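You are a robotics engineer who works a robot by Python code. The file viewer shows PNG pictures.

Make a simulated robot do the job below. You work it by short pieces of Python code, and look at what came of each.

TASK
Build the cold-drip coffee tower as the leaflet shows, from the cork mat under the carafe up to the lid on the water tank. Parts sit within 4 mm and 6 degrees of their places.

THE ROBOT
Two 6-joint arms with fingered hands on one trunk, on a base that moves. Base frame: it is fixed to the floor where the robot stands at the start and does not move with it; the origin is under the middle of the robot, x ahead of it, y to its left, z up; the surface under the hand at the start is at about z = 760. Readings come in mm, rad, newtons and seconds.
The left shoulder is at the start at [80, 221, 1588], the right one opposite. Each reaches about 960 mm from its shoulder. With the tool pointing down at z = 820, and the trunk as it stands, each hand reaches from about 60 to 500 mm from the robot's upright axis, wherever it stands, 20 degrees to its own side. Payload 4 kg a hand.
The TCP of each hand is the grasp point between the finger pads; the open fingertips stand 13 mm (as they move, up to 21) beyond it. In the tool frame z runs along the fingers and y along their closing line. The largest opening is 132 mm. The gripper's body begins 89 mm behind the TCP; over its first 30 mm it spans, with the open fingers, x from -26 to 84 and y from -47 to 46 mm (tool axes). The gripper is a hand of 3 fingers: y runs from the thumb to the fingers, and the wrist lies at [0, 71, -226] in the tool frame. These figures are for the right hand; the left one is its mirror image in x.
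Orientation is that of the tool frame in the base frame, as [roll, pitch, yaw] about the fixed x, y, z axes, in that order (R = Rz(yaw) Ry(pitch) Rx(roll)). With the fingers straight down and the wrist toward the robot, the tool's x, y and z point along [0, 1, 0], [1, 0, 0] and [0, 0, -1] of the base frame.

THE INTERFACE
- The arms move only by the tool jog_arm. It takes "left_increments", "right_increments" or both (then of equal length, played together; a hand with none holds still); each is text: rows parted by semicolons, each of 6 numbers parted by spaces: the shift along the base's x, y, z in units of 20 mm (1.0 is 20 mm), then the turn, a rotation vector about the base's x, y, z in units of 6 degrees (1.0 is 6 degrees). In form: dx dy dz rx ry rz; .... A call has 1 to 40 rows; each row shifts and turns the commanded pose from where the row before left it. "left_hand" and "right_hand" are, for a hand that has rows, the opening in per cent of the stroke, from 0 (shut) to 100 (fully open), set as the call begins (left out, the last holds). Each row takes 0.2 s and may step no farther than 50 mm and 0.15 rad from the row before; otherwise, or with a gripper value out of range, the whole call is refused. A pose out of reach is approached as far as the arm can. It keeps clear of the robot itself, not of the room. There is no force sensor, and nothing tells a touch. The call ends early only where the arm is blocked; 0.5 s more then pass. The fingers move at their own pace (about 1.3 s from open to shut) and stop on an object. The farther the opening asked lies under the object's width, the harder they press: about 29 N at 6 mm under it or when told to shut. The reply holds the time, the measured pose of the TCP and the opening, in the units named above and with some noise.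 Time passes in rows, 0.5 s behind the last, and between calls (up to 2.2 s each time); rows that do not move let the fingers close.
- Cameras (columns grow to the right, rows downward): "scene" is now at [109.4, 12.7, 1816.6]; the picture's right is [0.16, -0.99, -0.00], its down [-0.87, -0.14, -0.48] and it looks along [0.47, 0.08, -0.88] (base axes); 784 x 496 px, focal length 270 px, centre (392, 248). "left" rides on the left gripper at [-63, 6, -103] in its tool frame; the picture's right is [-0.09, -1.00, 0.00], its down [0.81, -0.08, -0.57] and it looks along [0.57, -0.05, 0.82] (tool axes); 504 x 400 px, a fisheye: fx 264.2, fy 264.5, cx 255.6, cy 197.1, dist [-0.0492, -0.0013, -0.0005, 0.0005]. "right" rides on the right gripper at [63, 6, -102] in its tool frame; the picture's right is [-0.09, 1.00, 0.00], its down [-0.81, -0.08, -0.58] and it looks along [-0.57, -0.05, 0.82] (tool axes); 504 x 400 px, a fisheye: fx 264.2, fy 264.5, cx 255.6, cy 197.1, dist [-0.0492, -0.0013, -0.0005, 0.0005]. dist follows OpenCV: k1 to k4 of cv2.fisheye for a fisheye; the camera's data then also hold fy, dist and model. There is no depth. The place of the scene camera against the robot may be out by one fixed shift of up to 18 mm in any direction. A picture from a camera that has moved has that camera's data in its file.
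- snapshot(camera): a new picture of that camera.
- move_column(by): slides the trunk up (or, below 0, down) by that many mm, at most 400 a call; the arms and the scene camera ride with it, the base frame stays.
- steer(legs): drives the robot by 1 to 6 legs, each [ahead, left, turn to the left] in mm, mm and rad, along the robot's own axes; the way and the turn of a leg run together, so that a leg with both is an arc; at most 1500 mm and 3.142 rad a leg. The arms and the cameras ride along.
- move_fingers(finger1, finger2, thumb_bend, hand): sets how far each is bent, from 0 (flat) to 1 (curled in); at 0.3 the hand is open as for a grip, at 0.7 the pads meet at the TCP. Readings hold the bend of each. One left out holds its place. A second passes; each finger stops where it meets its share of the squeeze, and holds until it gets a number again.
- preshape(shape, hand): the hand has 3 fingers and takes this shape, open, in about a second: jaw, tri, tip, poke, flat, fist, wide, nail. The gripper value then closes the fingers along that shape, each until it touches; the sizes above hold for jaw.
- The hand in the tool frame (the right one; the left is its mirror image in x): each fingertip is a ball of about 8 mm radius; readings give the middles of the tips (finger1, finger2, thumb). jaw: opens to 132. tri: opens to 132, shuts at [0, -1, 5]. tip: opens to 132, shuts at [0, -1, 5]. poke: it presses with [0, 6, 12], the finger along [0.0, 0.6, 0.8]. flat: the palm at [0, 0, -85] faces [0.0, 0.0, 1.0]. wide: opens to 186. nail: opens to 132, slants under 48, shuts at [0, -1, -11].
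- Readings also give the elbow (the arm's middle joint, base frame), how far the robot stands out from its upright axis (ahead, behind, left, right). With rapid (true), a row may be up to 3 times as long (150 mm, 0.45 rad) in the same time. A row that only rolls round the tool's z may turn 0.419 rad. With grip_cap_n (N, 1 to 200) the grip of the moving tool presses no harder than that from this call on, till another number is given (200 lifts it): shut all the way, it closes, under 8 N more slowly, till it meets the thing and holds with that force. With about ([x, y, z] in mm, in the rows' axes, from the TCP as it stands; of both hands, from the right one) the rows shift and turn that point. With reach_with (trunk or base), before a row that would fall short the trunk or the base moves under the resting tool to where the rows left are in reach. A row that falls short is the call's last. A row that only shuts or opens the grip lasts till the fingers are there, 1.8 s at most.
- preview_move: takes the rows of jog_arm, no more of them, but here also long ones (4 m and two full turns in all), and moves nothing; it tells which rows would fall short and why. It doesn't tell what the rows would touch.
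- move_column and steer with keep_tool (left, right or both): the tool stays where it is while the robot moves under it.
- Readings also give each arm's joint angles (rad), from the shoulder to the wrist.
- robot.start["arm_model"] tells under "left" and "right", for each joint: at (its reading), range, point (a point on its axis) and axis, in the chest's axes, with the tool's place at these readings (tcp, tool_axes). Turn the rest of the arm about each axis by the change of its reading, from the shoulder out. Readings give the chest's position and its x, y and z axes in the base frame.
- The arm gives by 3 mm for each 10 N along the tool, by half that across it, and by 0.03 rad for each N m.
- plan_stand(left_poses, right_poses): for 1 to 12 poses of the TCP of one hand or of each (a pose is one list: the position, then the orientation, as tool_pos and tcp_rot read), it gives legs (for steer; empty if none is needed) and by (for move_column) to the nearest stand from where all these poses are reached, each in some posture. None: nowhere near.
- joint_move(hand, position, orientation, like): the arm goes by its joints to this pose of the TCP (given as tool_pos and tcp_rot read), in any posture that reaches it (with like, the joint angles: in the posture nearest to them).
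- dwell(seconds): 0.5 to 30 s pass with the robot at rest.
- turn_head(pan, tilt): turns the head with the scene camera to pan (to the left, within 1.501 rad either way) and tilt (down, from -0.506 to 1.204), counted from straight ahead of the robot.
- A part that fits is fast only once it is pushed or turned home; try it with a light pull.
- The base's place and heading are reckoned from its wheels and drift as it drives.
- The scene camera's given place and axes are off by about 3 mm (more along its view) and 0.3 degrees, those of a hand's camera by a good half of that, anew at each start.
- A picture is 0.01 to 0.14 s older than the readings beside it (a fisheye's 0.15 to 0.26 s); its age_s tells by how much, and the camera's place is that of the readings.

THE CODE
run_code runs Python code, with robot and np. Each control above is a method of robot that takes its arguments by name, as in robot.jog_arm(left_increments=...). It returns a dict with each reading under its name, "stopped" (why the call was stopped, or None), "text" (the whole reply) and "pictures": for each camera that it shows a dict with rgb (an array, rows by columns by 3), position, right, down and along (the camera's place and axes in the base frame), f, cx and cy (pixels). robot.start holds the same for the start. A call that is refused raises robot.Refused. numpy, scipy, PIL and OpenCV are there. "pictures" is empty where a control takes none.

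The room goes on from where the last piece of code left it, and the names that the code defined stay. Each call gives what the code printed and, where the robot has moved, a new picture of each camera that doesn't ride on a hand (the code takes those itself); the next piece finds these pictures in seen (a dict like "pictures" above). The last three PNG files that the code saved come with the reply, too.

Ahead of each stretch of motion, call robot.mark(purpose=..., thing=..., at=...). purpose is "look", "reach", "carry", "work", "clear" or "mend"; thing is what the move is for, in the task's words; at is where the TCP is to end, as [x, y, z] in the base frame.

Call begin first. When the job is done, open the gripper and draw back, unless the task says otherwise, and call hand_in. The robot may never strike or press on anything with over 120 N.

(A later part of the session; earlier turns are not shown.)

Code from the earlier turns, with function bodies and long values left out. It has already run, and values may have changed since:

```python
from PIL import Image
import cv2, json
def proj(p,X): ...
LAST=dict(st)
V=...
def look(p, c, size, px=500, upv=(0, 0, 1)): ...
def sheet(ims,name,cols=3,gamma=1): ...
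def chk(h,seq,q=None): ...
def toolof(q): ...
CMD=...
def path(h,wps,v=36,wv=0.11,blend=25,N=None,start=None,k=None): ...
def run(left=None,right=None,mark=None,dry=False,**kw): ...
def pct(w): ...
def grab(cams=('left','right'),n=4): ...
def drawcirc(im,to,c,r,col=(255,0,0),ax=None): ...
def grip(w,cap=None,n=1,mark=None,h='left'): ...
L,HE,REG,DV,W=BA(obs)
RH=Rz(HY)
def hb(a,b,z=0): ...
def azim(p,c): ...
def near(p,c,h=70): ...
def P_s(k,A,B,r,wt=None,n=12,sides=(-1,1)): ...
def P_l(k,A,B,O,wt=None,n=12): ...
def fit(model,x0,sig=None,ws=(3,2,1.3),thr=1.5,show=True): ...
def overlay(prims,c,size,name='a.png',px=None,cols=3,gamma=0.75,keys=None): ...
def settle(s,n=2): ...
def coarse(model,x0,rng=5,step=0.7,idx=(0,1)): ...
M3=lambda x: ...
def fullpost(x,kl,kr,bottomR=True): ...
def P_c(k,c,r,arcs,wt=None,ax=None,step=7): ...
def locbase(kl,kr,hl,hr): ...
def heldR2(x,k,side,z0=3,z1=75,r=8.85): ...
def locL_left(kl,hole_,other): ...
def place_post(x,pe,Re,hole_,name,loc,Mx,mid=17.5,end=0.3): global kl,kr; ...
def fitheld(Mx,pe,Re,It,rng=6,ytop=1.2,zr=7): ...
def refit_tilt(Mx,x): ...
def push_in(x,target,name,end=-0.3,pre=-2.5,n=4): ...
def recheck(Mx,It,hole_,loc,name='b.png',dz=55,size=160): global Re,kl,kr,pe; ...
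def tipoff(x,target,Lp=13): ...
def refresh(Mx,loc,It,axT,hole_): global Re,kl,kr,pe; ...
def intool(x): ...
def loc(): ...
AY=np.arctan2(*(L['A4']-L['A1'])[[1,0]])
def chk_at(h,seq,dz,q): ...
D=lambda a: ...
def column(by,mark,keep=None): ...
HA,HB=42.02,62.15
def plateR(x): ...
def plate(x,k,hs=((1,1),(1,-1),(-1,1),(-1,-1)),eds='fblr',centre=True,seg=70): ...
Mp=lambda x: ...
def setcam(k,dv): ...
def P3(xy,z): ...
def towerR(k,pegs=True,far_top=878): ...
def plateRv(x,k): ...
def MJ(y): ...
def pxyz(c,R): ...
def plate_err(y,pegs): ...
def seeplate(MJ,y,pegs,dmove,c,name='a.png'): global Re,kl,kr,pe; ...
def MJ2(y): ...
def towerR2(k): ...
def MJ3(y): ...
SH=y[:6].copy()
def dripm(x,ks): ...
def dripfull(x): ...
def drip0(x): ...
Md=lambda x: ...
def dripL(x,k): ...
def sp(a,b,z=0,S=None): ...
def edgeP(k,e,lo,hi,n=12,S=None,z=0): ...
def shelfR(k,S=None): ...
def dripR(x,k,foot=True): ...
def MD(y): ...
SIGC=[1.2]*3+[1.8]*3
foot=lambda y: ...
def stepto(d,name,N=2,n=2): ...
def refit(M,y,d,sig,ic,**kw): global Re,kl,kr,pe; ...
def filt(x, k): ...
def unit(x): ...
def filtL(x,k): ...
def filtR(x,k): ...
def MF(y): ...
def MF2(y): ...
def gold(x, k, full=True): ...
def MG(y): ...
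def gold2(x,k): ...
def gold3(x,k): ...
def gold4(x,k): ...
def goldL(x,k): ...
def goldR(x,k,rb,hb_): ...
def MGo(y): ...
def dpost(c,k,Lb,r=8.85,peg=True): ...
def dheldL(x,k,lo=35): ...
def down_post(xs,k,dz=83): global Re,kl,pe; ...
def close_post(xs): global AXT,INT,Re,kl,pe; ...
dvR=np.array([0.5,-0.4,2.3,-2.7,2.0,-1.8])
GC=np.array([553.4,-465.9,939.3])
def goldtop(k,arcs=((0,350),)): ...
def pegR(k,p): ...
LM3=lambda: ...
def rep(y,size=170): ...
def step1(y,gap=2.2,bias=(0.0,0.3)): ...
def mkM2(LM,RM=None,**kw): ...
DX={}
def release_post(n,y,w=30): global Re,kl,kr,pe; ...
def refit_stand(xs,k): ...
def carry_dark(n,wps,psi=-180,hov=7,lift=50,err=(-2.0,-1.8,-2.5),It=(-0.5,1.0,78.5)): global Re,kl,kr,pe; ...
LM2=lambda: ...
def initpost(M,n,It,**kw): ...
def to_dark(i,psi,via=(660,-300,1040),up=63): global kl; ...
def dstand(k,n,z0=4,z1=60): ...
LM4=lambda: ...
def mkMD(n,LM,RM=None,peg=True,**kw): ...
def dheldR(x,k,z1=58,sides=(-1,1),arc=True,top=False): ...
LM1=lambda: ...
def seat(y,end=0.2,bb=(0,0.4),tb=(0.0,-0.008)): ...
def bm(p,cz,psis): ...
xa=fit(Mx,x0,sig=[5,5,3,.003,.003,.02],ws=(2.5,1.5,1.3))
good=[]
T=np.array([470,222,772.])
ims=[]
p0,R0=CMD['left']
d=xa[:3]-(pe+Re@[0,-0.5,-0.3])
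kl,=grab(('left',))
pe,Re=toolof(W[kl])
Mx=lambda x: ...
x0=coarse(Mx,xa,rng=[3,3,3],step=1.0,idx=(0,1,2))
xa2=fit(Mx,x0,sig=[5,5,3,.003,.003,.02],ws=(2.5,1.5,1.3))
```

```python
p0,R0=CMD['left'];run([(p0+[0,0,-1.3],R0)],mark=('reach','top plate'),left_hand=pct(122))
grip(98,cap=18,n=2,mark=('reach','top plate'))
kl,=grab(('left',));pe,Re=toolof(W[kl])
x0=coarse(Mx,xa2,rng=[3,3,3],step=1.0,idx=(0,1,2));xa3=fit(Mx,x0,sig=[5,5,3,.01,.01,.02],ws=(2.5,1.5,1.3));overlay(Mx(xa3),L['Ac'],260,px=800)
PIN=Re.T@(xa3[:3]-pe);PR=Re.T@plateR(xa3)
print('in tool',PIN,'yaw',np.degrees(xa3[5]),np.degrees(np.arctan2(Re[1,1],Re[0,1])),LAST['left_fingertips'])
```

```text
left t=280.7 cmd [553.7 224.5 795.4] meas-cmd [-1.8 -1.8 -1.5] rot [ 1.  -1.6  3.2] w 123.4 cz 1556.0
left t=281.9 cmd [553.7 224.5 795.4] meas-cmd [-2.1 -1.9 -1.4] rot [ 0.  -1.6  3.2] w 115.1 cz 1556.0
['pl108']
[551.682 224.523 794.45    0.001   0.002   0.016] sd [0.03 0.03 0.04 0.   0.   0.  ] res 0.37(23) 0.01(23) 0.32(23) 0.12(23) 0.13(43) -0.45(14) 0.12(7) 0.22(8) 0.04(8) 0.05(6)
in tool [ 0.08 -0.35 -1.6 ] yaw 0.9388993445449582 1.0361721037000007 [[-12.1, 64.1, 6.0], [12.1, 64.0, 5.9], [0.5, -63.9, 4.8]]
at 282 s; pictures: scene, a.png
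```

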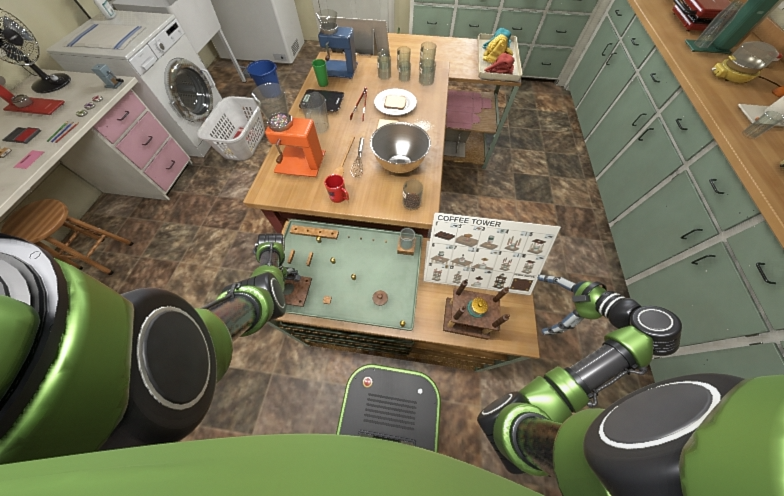

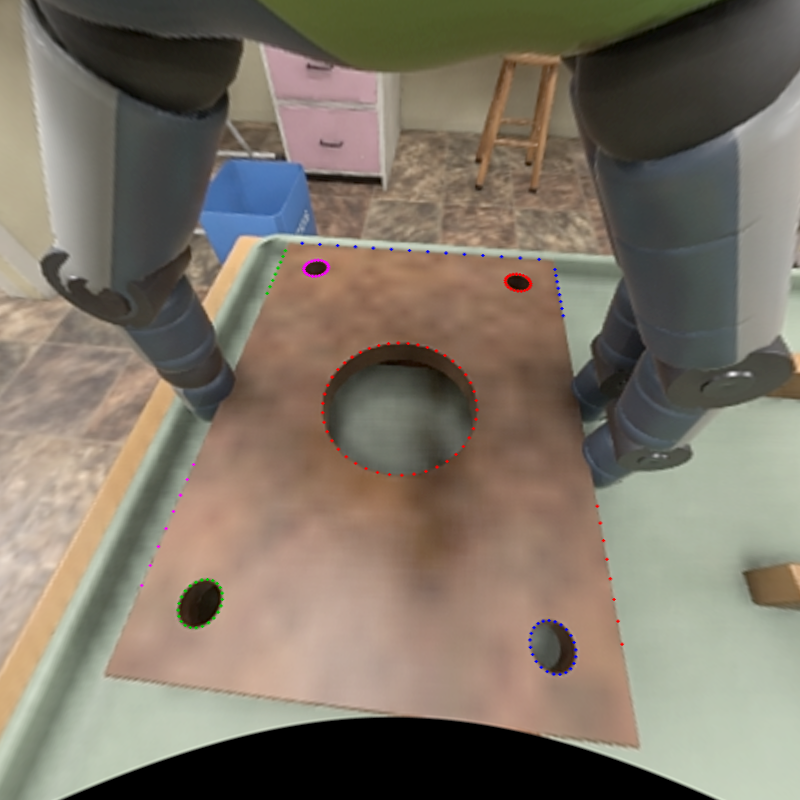

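```python
kr,=grab(('right',));setcam(kr,dvR);print(W[kr]['position'])
Image.fromarray(V[kr]['rgb'][::-1,::-1]).resize((1008,800),Image.LANCZOS).save('b.png')
pr_=[]
for n in DX:
    c=P3(DX[n][:2],899.6);pr_+=[P_s(kr,c+[0,0,4],c+[0,0,93],8.85,None,14),P_c(kr,c+[0,0,97],8.85,[(0,345)],None,None,15),P_s(kr,c+[0,0,102],c+[0,0,116],4,None,5)]
overlay(pr_+shelfR(kr)+goldtop(kr),[553,-465,960],240,px=900)
```

```text
['pr109']
[ 540.98 -719.96 1111.02]
at 282 s; pictures: b.png, a.png
```

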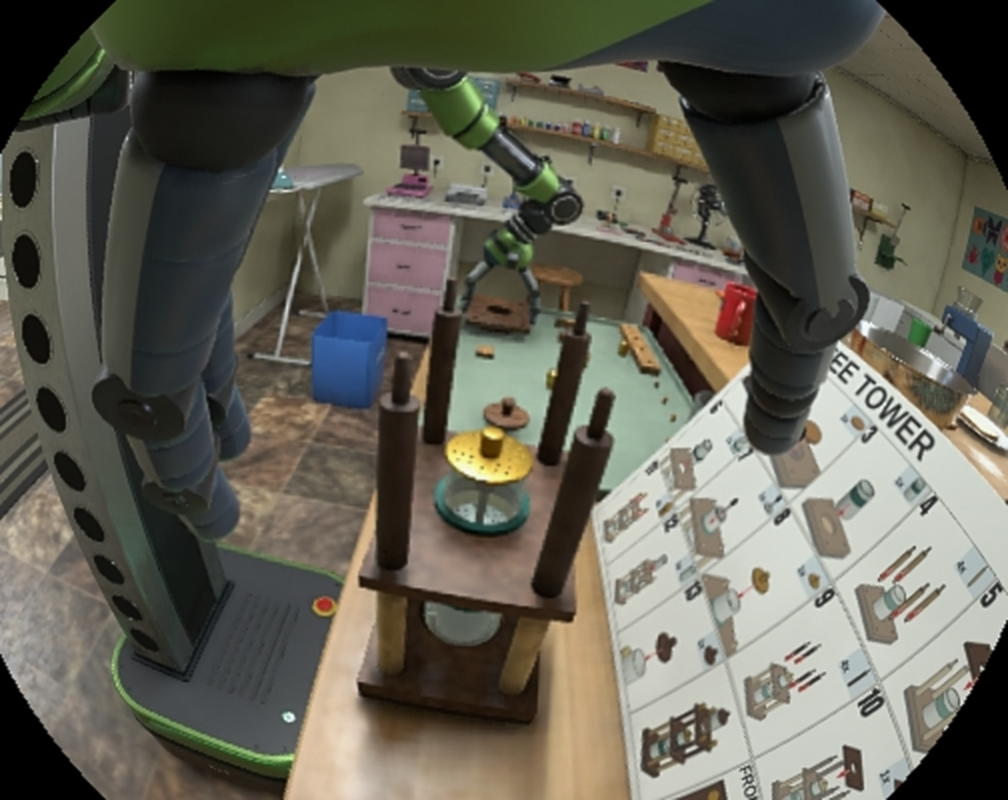

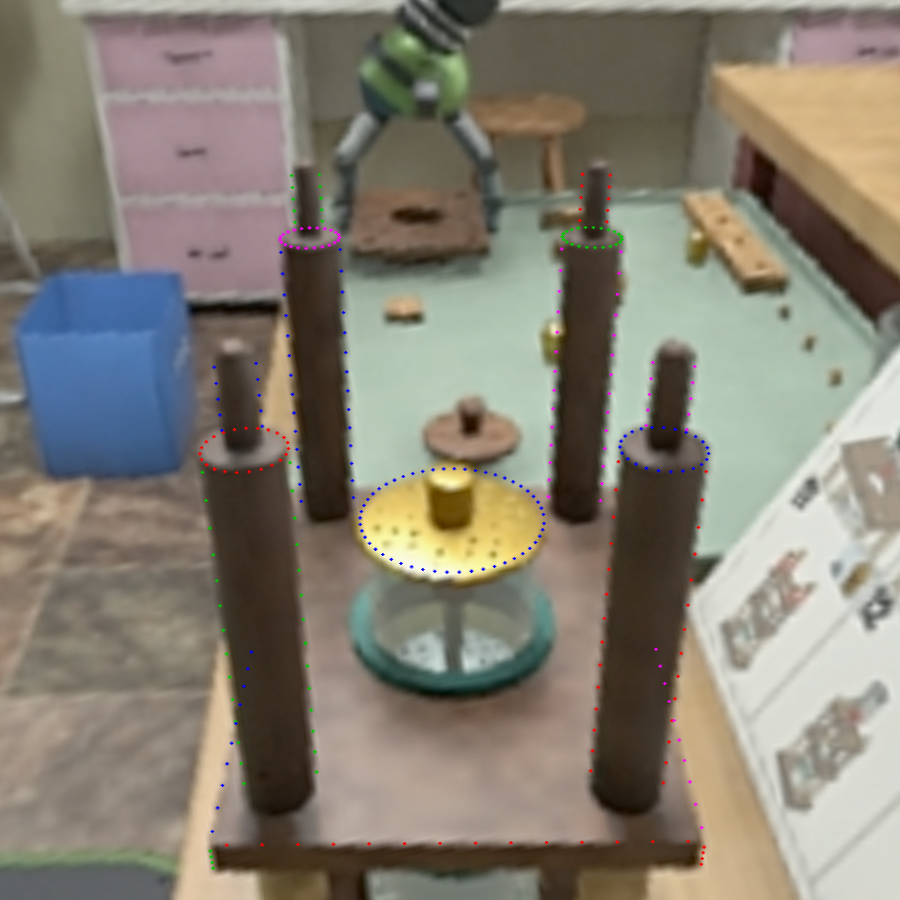

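```python
def towerR3(k,tops=True,z1=80):
    o=[edgeP(k,'r',-54,54,14)]+[P_l(k,sp(sa*58,-78,-2),sp(sa*58,-78,-8),plateR(SH)@[sa,0,0],None,4) for sa in (-1,1)]
    o+=[P_l(k,hb(-56,-82),hb(56,-82),RH@[0,-1,0],None,14)]
    for n in ('H2','H3'): c=P3(DX[n][:2],899.6);o+=[P_s(k,c+[0,0,15],c+[0,0,z1],8.75,(1,1,1),14),P_c(k,c,8.75,near(W[k],c,60),(1,1,1),None,15)]
    for n in ('H1','H4'): c=P3(DX[n][:2],899.6);o+=[P_s(k,c+[0,0,10],c+[0,0,45],8.75,(1,1,1),8)]
    A=azim(W[k],GC);o+=[P_c(k,GC,25.3,[(A+100,A+150),(A+210,A+260)],(-1,-1,0))]
    return o
NN=['H1','H2','H3','H4']
def MT(y):
    setcam(kr,y[:6]);o=towerR3(kr)
    for i,n in enumerate(NN):
        c=np.array([y[6+2*i],y[7+2*i],y[14]]);A=azim(W[kr],c)
        o+=[P_s(kr,c+[0,0,6],c+[0,0,18],4,(1,1,1),6),P_s(kr,c-[0,0,3],c-[0,0,18],8.75,(1,1,1),6),P_c(kr,c,8.75,[(A-60,A+60)],(-1,-1,-1),None,15)]
    return o
y0=np.r_[dvR,np.concatenate([DX[n][:2] for n in NN]),996.6]
yt=fit(MT,y0,sig=np.r_[2,2,2,3,3,3,np.tile([0.7,0.4],4),1],ws=(3,2,1.3));overlay(MT(yt),[553,-465,960],240,px=900)
PEGD={n:yt[6+2*i:8+2*i] for i,n in enumerate(NN)};print({n:PEGD[n]-DX[n][:2] for n in NN},yt[14]);dvR2=yt[:6].copy();kr0=kr;Wr0=W[kr]
```

```text
[   0.927   -0.436    2.787   -3.002    0.924    0.544  513.936 -400.549  508.306 -523.94   593.579 -527.561  598.585 -403.973  997.502] sd [0.28 0.31 0.36 1.31 1.2  0.79 0.16 0.42 0.12 0.41 0.14 0.42 0.19 0.39 0.24] res -0.08(11) 0.25(4) 0.26(4) 0.22(12) -0.02(28) 0.05(8) 0.06(27) 0.08(8) 0.14(16) 0.07(16) 0.50(9) 0.36(12) 0.01(12) -0.14(8) 0.05(9) -0.08(12) 0.05(8) 0.21(12) -0.05(11) 0.08(8) 0.68(12) -0.25(10) -0.05(6)
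{'H1': array([-0.07, -0.22]), 'H2': array([-0.17,  0.53]), 'H3': array([0.25, 0.61]), 'H4': array([ 0.32, -0.14])} 997.5020665106224
at 282 s; pictures: a.png
```

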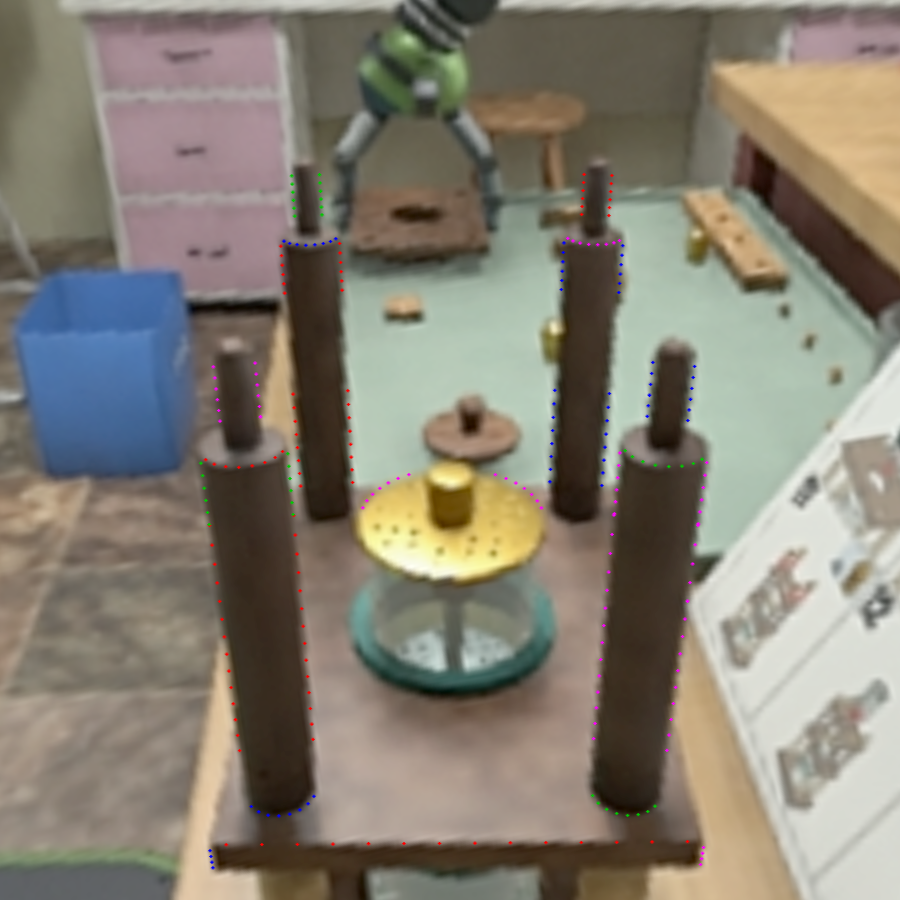

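```python
PEGD={n:np.array([PEGD[n][0],0.5*(PEGD[n][1]+DX[n][1])]) for n in NN};PC=np.mean([PEGD[n] for n in NN],0);print(PC,HA,HB)
ZD=997.0;ZT2=ZD+22
p0,R0=CMD['left'];Rt=D(-182.7);e=P3(PC,ZT2+10+10)-Rt@PIN-np.array([-2.0,-2.0,-2.5])
s=path('left',[(p0+[0,0,38],R0),([558,203,850],D(-24)),([572,110,876],D(-72)),([570,-60,945],D(-125)),([550,-225,1056],D(-166)),(e+[0,20,16],Rt),(e+[0,0,12],Rt),(e,Rt)],v=36,wv=0.115,blend=16)
m,Q=chk('left',s);print(len(s),m.round(2));print([(round(p[1]),round(p[2])) for p,R in s])
if len(s)<=38: 
    run(settle(s),mark=('carry','top plate'))
    kl,kr=grab();setcam(kr,dvR2);pe,Re=toolof(W[kl]);print(pe-CMD['left'][0],LAST['left_fingertips'])
    sheet([look(W[k],P3(PC,1025),220,700)[0] for k in (kl,kr)],'a.png',2,0.8)
```

```text
[ 553.6 -464.1] 42.02 62.15
37 [0.32 0.23 0.18 0.18 0.2  0.21 0.23 0.25 0.27 0.3  0.33 0.36 0.39 0.43 0.44 0.45 0.47 0.48 0.5  0.51 0.53 0.54 0.53 0.52 0.51 0.49 0.48 0.47 0.46 0.46 0.46 0.48 0.5  0.53 0.56 0.58 0.6 ]
[(225, 803), (224, 822), (221, 836), (216, 840), (210, 844), (205, 849), (195, 852), (182, 856), (170, 859), (158, 863), (145, 866), (133, 870), (120, 873), (106, 878), (86, 886), (65, 894), (45, 902), (24, 911), (4, 919), (-17, 927), (-37, 936), (-58, 945), (-83, 960), (-109, 978), (-134, 995), (-160, 1012), (-186, 1030), (-212, 1047), (-242, 1056), (-277, 1056), (-312, 1056), (-347, 1056), (-381, 1056), (-416, 1056), (-447, 1054), (-460, 1046), (-462, 1040)]
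left t=290.5 cmd [ 555.3 -462.  1039.9] meas-cmd [-2.2 -2.  -2.2] rot [-3.2 -3.5  7.3] w 114.4 cz 1556.7
['pl110', 'pr110']
[-1.74 -2.31 -1.25] [[-12.1, 64.1, 6.0], [12.1, 64.0, 5.9], [0.5, -63.9, 4.8]]
at 291 s; pictures: scene, a.png
```

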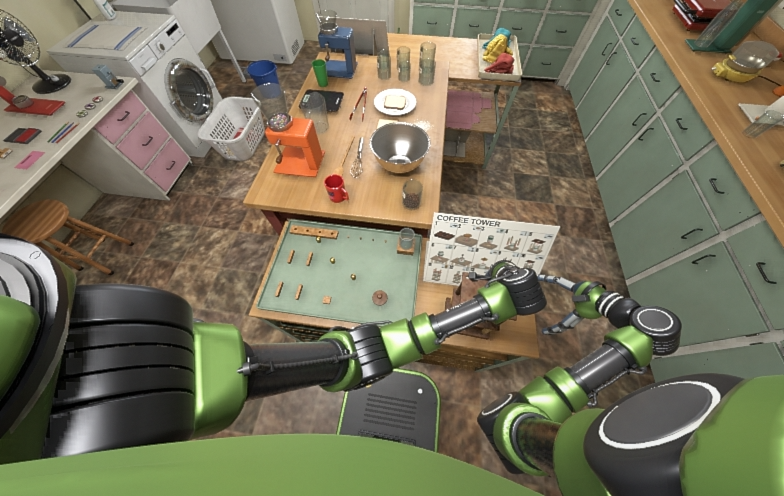

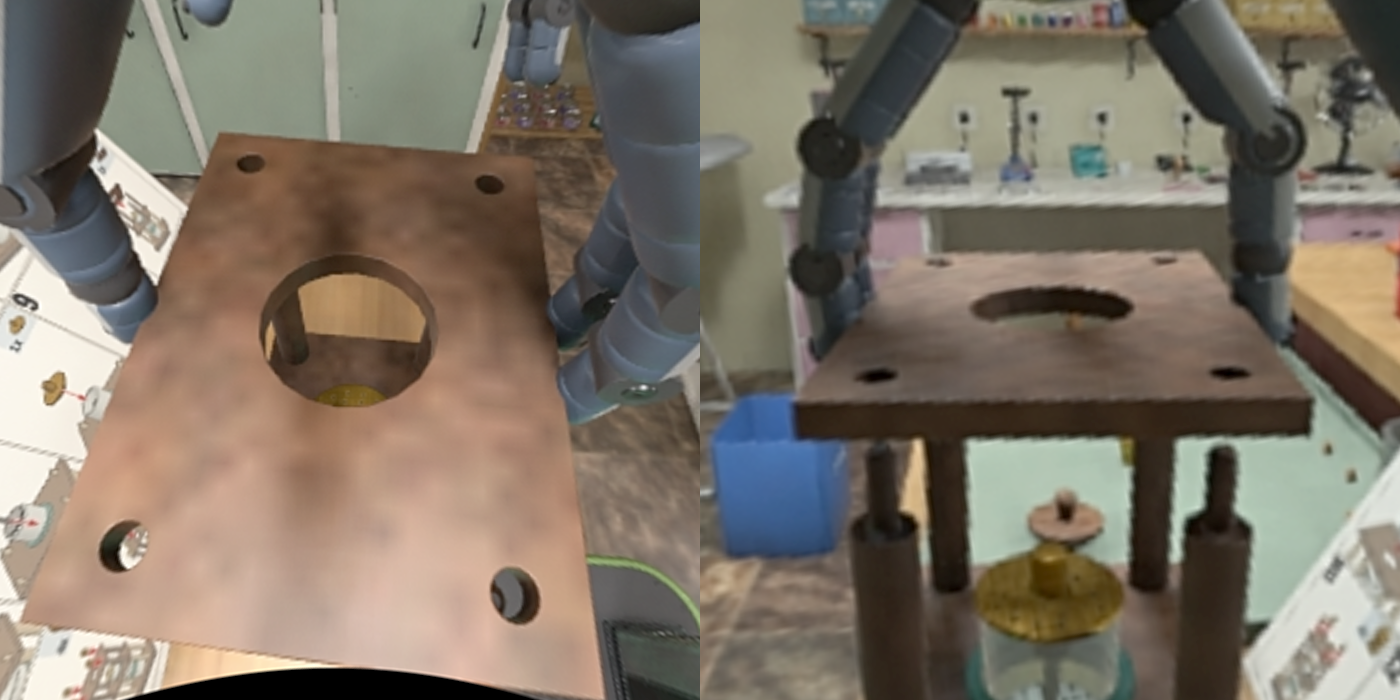

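```python
def plateLv(x,k):
    c=np.array(x[:3]);R=plateR(x)
    return plate(x,k,eds='r')+[P_l(k,c+R@[sa*58,lo,0],c+R@[sa*58,hi,0],R@[sa,0,0],None,8) for sa in (-1,1) for lo,hi in ((-74,-45),(28,70))]
def pegsR(k,z1=16):
    o=[]
    for n in ('H2','H3'): c=P3(PEGD[n],997.5);A=azim(W[k],c);o+=([P_s(k,c+[0,0,5],c+[0,0,z1],4,(1,1,1),6)] if z1>5 else [])+[P_s(k,c-[0,0,8],c-[0,0,18],8.75,(1,1,1),6)]
    return o
def thruL(k):
    A=azim(W[k],GC);c=P3(DX['H3'][:2],899.6)
    return [edgeP(k,'r',-30,25,10),P_c(k,GC,25.3,[(A+155,A+205)],(-1,-1,0)),P_s(k,c+[0,0,3],c+[0,0,25],8.85,(1,1,1),6)]
def MJ(y):
    setcam(kl,y[6:12]);setcam(kr,y[12:18]);return plateLv(y,kl)+thruL(kl)+plateRv(y,kr)+towerR3(kr)+pegsR(kr)
y0=np.r_[pxyz(pe+Re@PIN,Re@PR),np.zeros(6),dvR2];print(y0[:6])
SIGJ2=np.r_[5,5,5,.02,.02,.02,SIGC,SIGC]
y=fit(MJ,y0,sig=SIGJ2,ws=(4,2.5,1.5,1.3));overlay(MJ(y),P3(PC,1020),230,px=800)
def repP(y):
    global pe,Re
    E=plate_err(y,PEGD);pe,Re=toolof(W[kl]);print({n:(E[n]-[0,0,ZT2]).round(2) for n in E},'\ntilt',y[3:5]*1000,'yaw',np.degrees(y[5]),'tool',pe-CMD['left'][0],'in tool',Re.T@(y[:3]-pe));return np.array(list(E.values()))-[0,0,ZT2]
E=repP(y)
```

```text
[ 553.85 -464.41 1040.25   -0.     -0.01   -0.04]
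[ 553.784 -465.907 1039.352   -0.005   -0.012   -0.044   -0.145   -1.293   -1.157   -1.642   -0.298   -3.054    0.588   -0.175    1.991   -3.005   -1.266    0.43 ] sd [0.12 0.17 0.17 0.   0.   0.   0.25 0.27 0.22 1.17 1.14 1.93 0.18 0.21 0.29 0.93 0.87 0.73] res -0.06(17) 0.26(23) -0.00(23) 0.33(23) -0.02(44) -0.14(13) -0.32(8) 0.31(8) 0.13(6) -0.05(8) -0.18(10) 0.83(7) -0.09(8) 0.33(23) 0.19(23) 0.14(35) -0.11(12) -0.35(14) -0.06(9) 0.05(10) 0.71(12) -0.05(4) 0.12(4) -0.07(11) 0.25(4) 0.08(4) 0.05(14) 0.06(23) 0.16(6) 0.17(26) 0.02(8) 0.15(16) 0.01(16) 0.00(0) 0.13(11) -0.08(12) 0.25(12) 0.04(12)
{'H1': array([ 0.71, -1.59,  9.55]), 'H2': array([ 0.91, -2.01, 10.11]), 'H3': array([-0.41, -2.02, 11.15]), 'H4': array([ 0.01, -1.8 , 10.6 ])} 
tilt [ -5.03 -12.21] yaw -2.5047325737026442 tool [-2.05 -3.79 -2.31] in tool [ 0.09 -0.59 -1.76]
at 291 s; pictures: a.png
```

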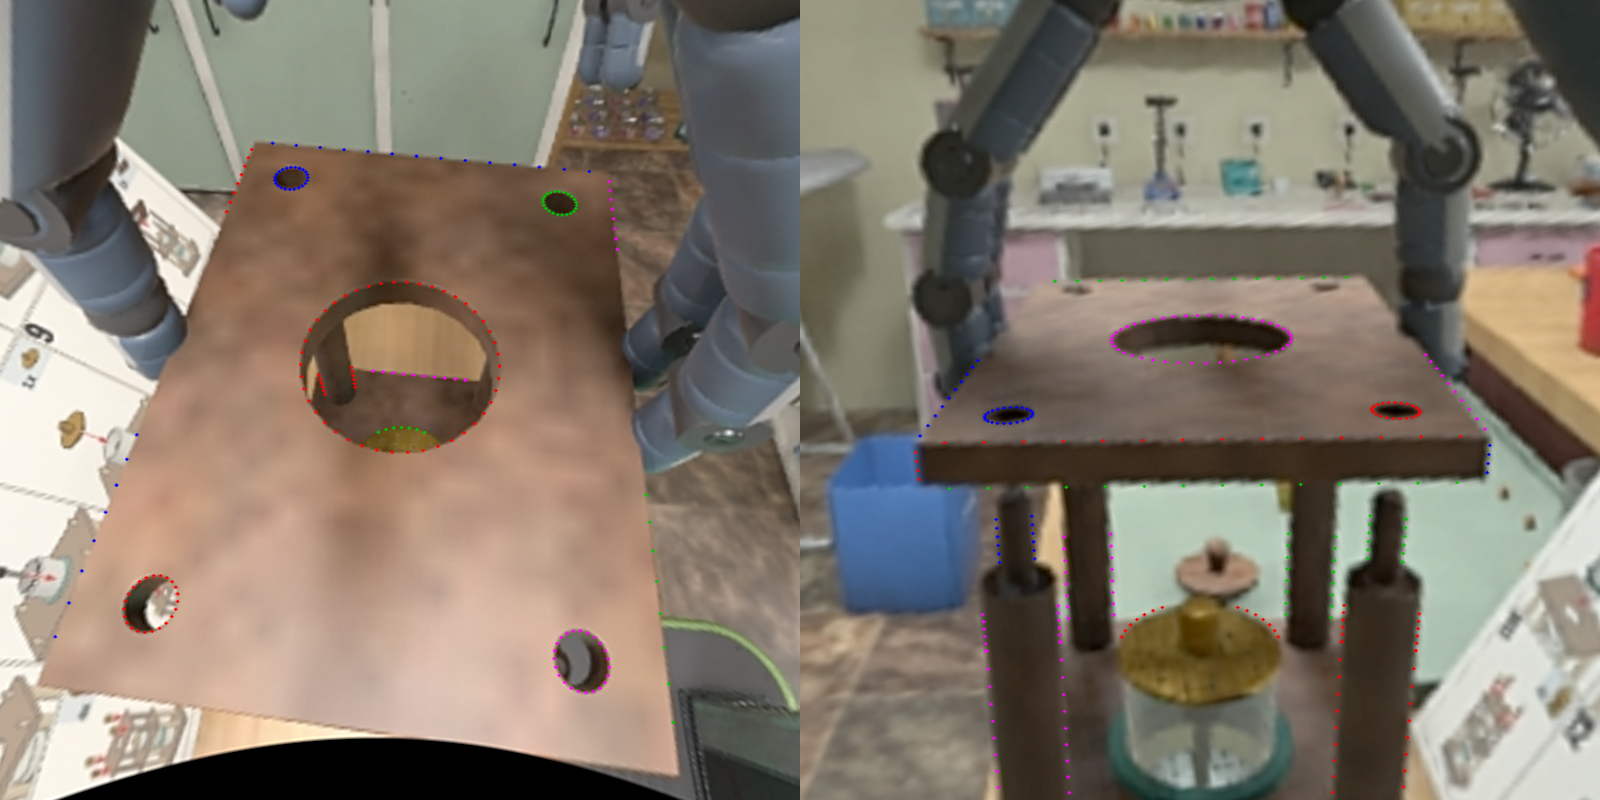

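```python
d=np.array([-0.3,1.6,-6.5]);stepto(d,'top plate',N=2)
def seeP(y,d):
    global kl,kr
    kl,kr=grab();y0=y.copy();y0[:3]+=d;y0[6:12]=0;y0[12:18]=dvR2
    y=fit(MJ,y0,sig=SIGJ2,ws=(4,2.5,1.5,1.3),show=False);overlay(MJ(y),P3(PC,1015),200,px=800);return y,repP(y)
def MJ(y):
    setcam(kl,y[6:12]);setcam(kr,y[12:18]);return plateLv(y,kl)+thruL(kl)+plateRv(y,kr)+towerR3(kr)+pegsR(kr,12)
y,E=seeP(y,d)
```

```text
left t=291.4 cmd [ 555.  -460.4 1033.4] meas-cmd [-0.2 -2.9 -2.2] rot [-1.2 -3.5  7.3] w 114.4 cz 1556.7
['pl111', 'pr111']
{'H1': array([1.52, 0.71, 3.98]), 'H2': array([1.85, 0.29, 4.49]), 'H3': array([0.53, 0.37, 5.59]), 'H4': array([0.83, 0.59, 5.08])} 
tilt [ -4.68 -12.91] yaw -2.4442152619116566 tool [-0.89 -3.04 -1.36] in tool [ 0.1  -0.61 -1.74]
at 291 s; pictures: scene, a.png
```

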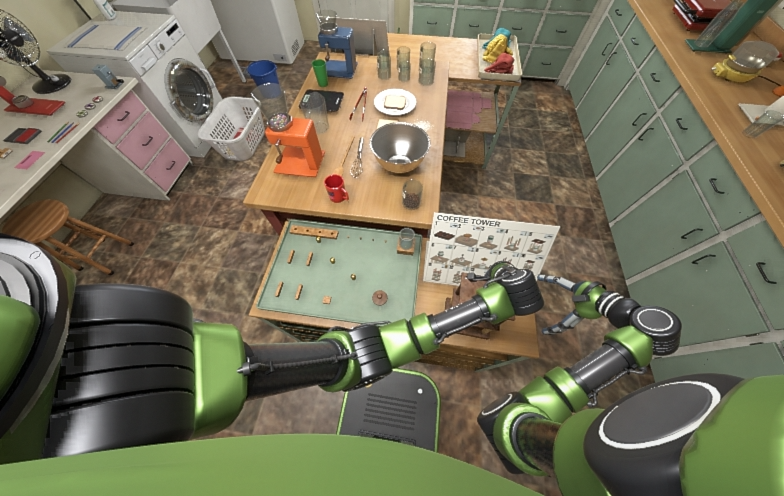

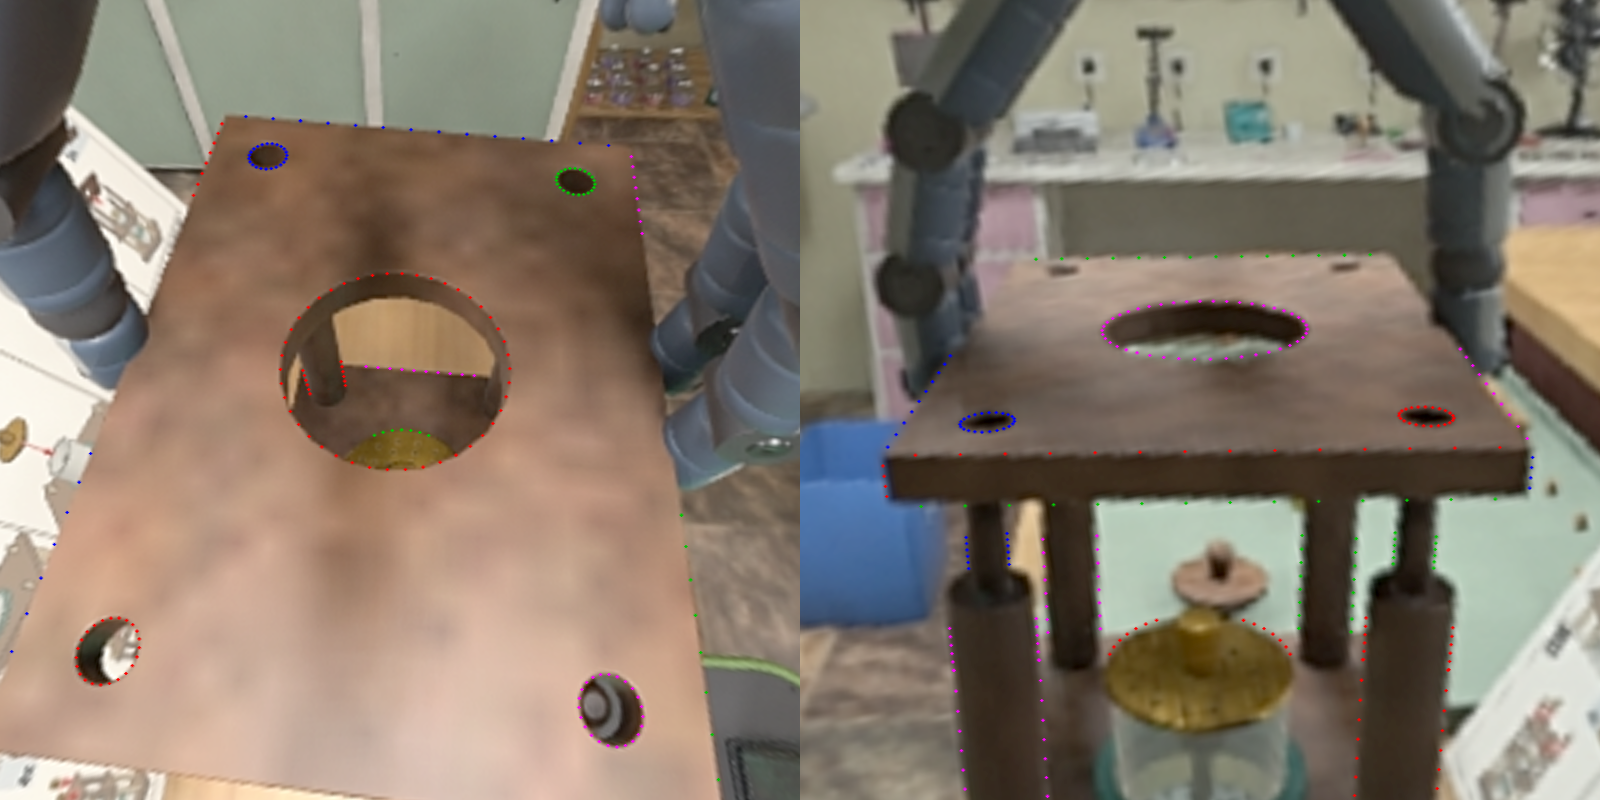

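```python
ims=[]
for n in ('H1','H4'):
    im,to,_=look(W[kl],P3(PEGD[n],1022),26,600);im=(255*(im/255.)**0.6).astype(np.uint8)
    drawcirc(im,to,P3(PEGD[n],1019),2.7,(255,0,0));drawcirc(im,to,P3(PEGD[n],1017.3),4,(0,0,255));ims.append(im)
sheet(ims,'a.png',2)
```

```text
at 291 s; pictures: a.png
```

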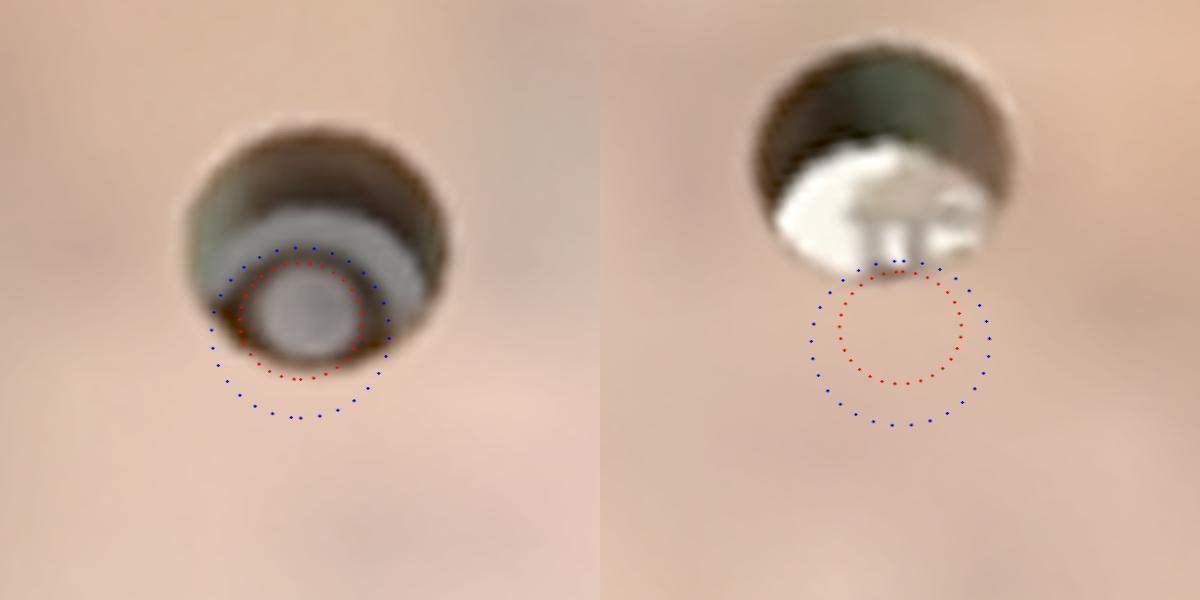

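```python
p0,R0=CMD['left'];d=np.array([-1.2,-0.3,-10.0])
s=[(p0+[-1.2,-0.3,-1.5],R0),(p0+[-1.2,-0.3,-5.5],R0),(p0+d,R0)]
run(settle(s,1),mark=('carry','top plate'))
def MJ(y):
    setcam(kl,y[6:12]);setcam(kr,y[12:18]);return plateLv(y,kl)[4:]+plateLv(y,kl)[:4]+thruL(kl)+plateRv(y,kr)+towerR3(kr)+pegsR(kr,0)
y,E=seeP(y,d)
```

```text
left t=292.4 cmd [ 553.8 -460.7 1023.4] meas-cmd [-1.4 -2.4 -1.4] rot [-1.2 -3.5  7.3] w 114.4 cz 1556.7
['pl112', 'pr112']
{'H1': array([-0.02,  1.43, -2.93]), 'H2': array([ 0.31,  1.01, -2.57]), 'H3': array([-1.  ,  1.09, -1.57]), 'H4': array([-0.71,  1.32, -1.93])} 
tilt [ -3.41 -11.71] yaw -2.44140566083402 tool [-1.22 -2.04  1.57] in tool [ 0.09 -0.61 -1.78]
at 292 s; pictures: scene, a.png
```

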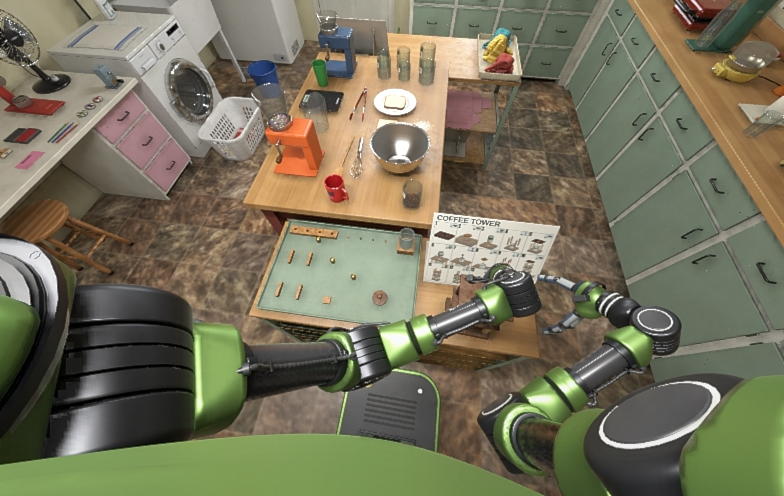

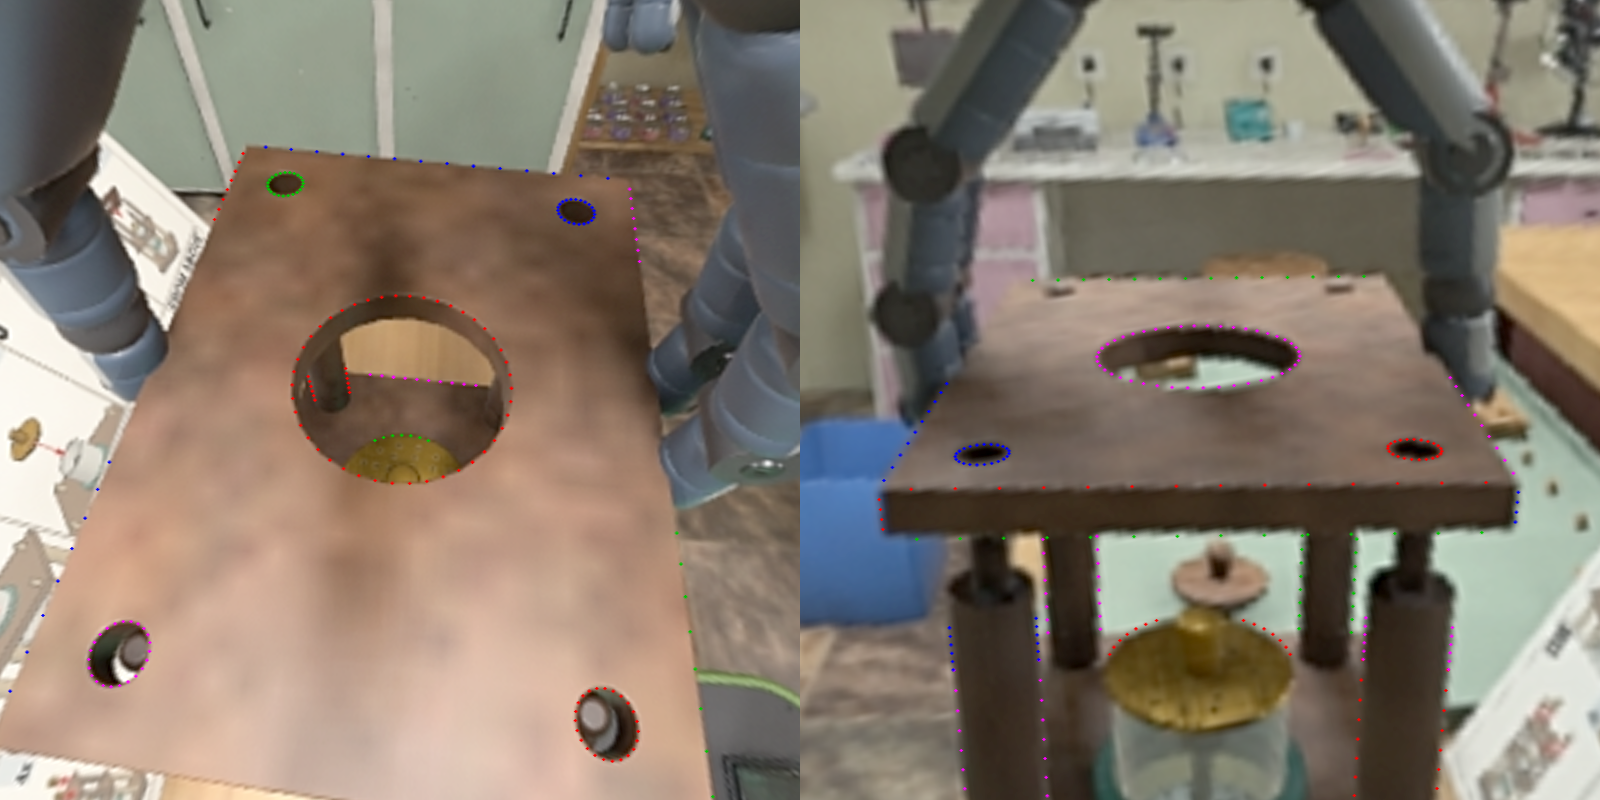

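```python
y,E=seeP(y,np.array([0,0,-1.0]));print([V[k].get('age_s') for k in (kl,kr)])
ims=[]
for n in ('H1','H4'):
    im,to,_=look(W[kl],P3(PEGD[n],1022),26,600);im=(255*(im/255.)**0.6).astype(np.uint8)
    drawcirc(im,to,P3(PEGD[n],1019),2.2,(255,0,0));drawcirc(im,to,P3(PEGD[n],1017.3),4,(0,0,255));ims.append(im)
sheet(ims,'b.png',2)
```

```text
['pl113', 'pr113']
{'H1': array([-0.02,  1.52, -2.92]), 'H2': array([ 0.33,  1.1 , -2.55]), 'H3': array([-0.98,  1.2 , -1.57]), 'H4': array([-0.71,  1.42, -1.95])} 
tilt [ -3.5  -11.48] yaw -2.4324741447089275 tool [-1.21 -1.94  1.58] in tool [ 0.09 -0.61 -1.77]
[0.251, 0.235]
at 292 s; pictures: a.png, b.png
```

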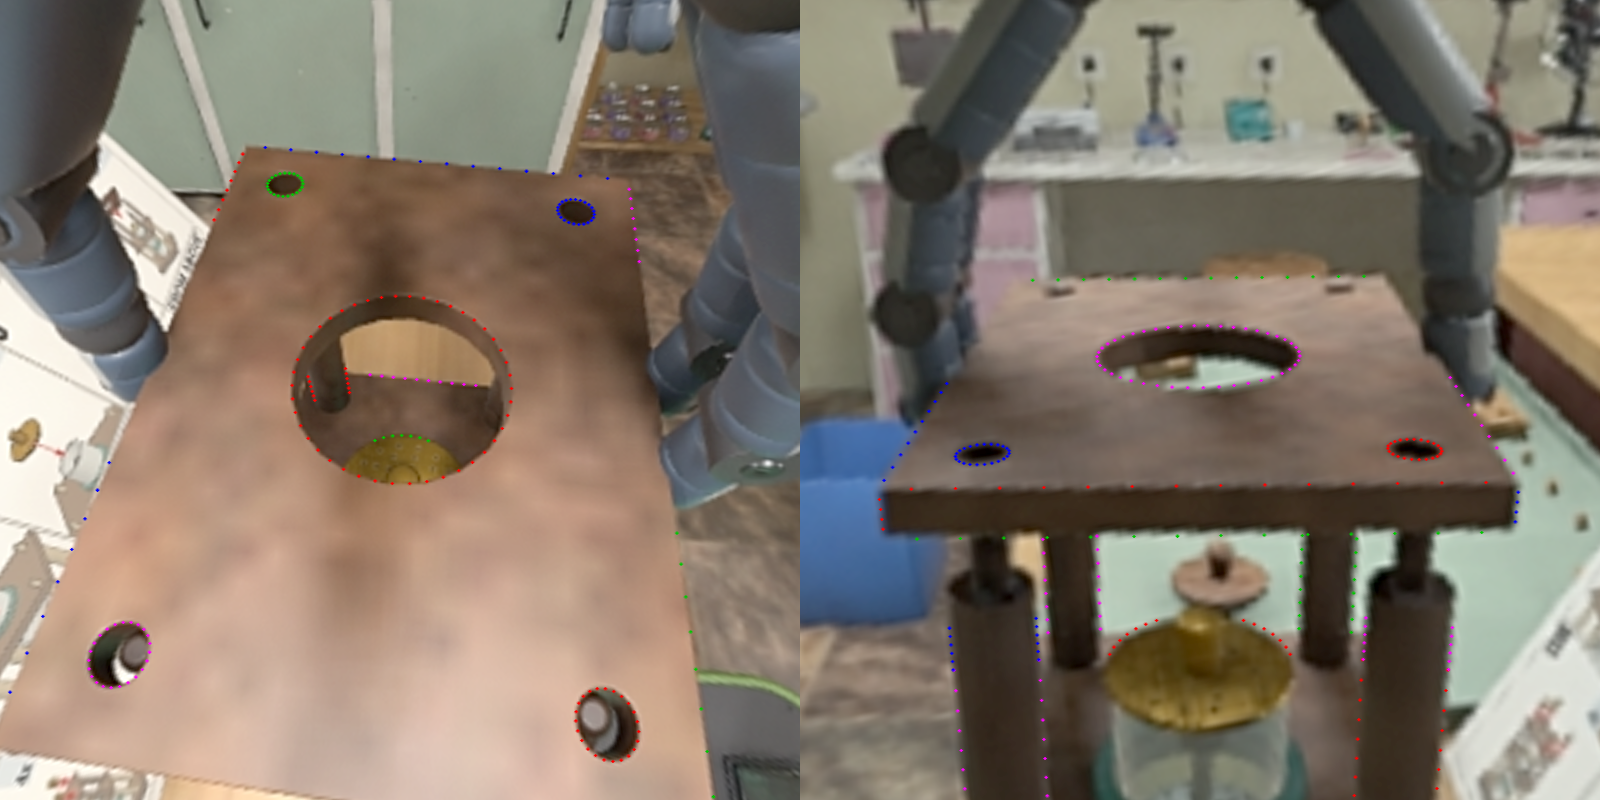

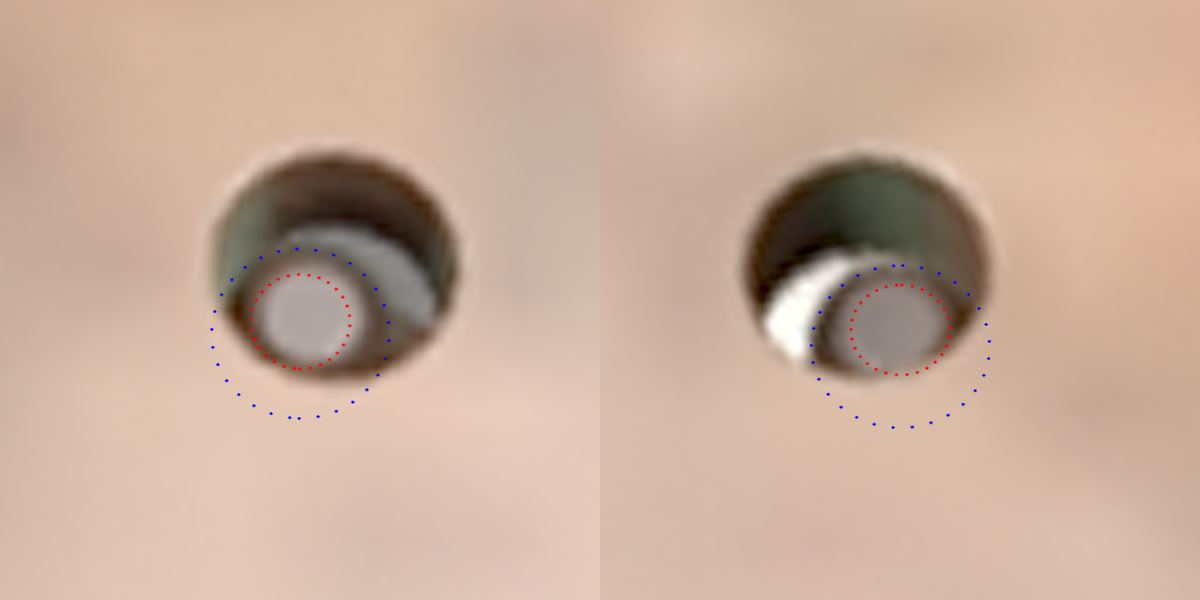

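```python
p0,R0=CMD['left'];d=np.array([0.2,-1.0,-16.5])
s=[(p0+[0.2,-1.0,-2.5],R0)]+path('left',[(p0+d,R0)],N=4,start=(p0+[0.2,-1.0,-2.5],R0),k=0.3)
run(settle(s,2),mark=('carry','top plate'))
def plateLv2(x,k):
    c=np.array(x[:3]);R=plateR(x)
    return plate(x,k,hs=(),eds='r')+[P_l(k,c+R@[sa*58,lo,0],c+R@[sa*58,hi,0],R@[sa,0,0],None,8) for sa in (-1,1) for lo,hi in ((-74,-45),(28,70))]
def plateRv2(x,k): return plateRv(x,k)[2:]
def MJ(y):
    setcam(kl,y[6:12]);setcam(kr,y[12:18]);return plateLv2(y,kl)+thruL(kl)+plateRv2(y,kr)+towerR3(kr,z1=70)
y[2]=1007.5-d[2];y,E=seeP(y,d);print(E[:,2]+22)
```

```text
left t=293.9 cmd [ 554.  -461.7 1006.9] meas-cmd [-1.2 -2.   0.1] rot [-3.1 -2.5  7.3] w 114.3 cz 1556.8
['pl114', 'pr114']
{'H1': array([ -0.01,   0.02, -21.44]), 'H2': array([  0.08,  -0.39, -21.16]), 'H3': array([ -1.24,  -0.47, -20.52]), 'H4': array([ -0.71,  -0.26, -20.8 ])} 
tilt [-2.56 -7.54] yaw -2.5533550895680817 tool [-1.45 -2.63 -0.85] in tool [-0.   -0.55 -1.97]
[0.56 0.84 1.48 1.2 ]
at 294 s; pictures: scene, a.png
```

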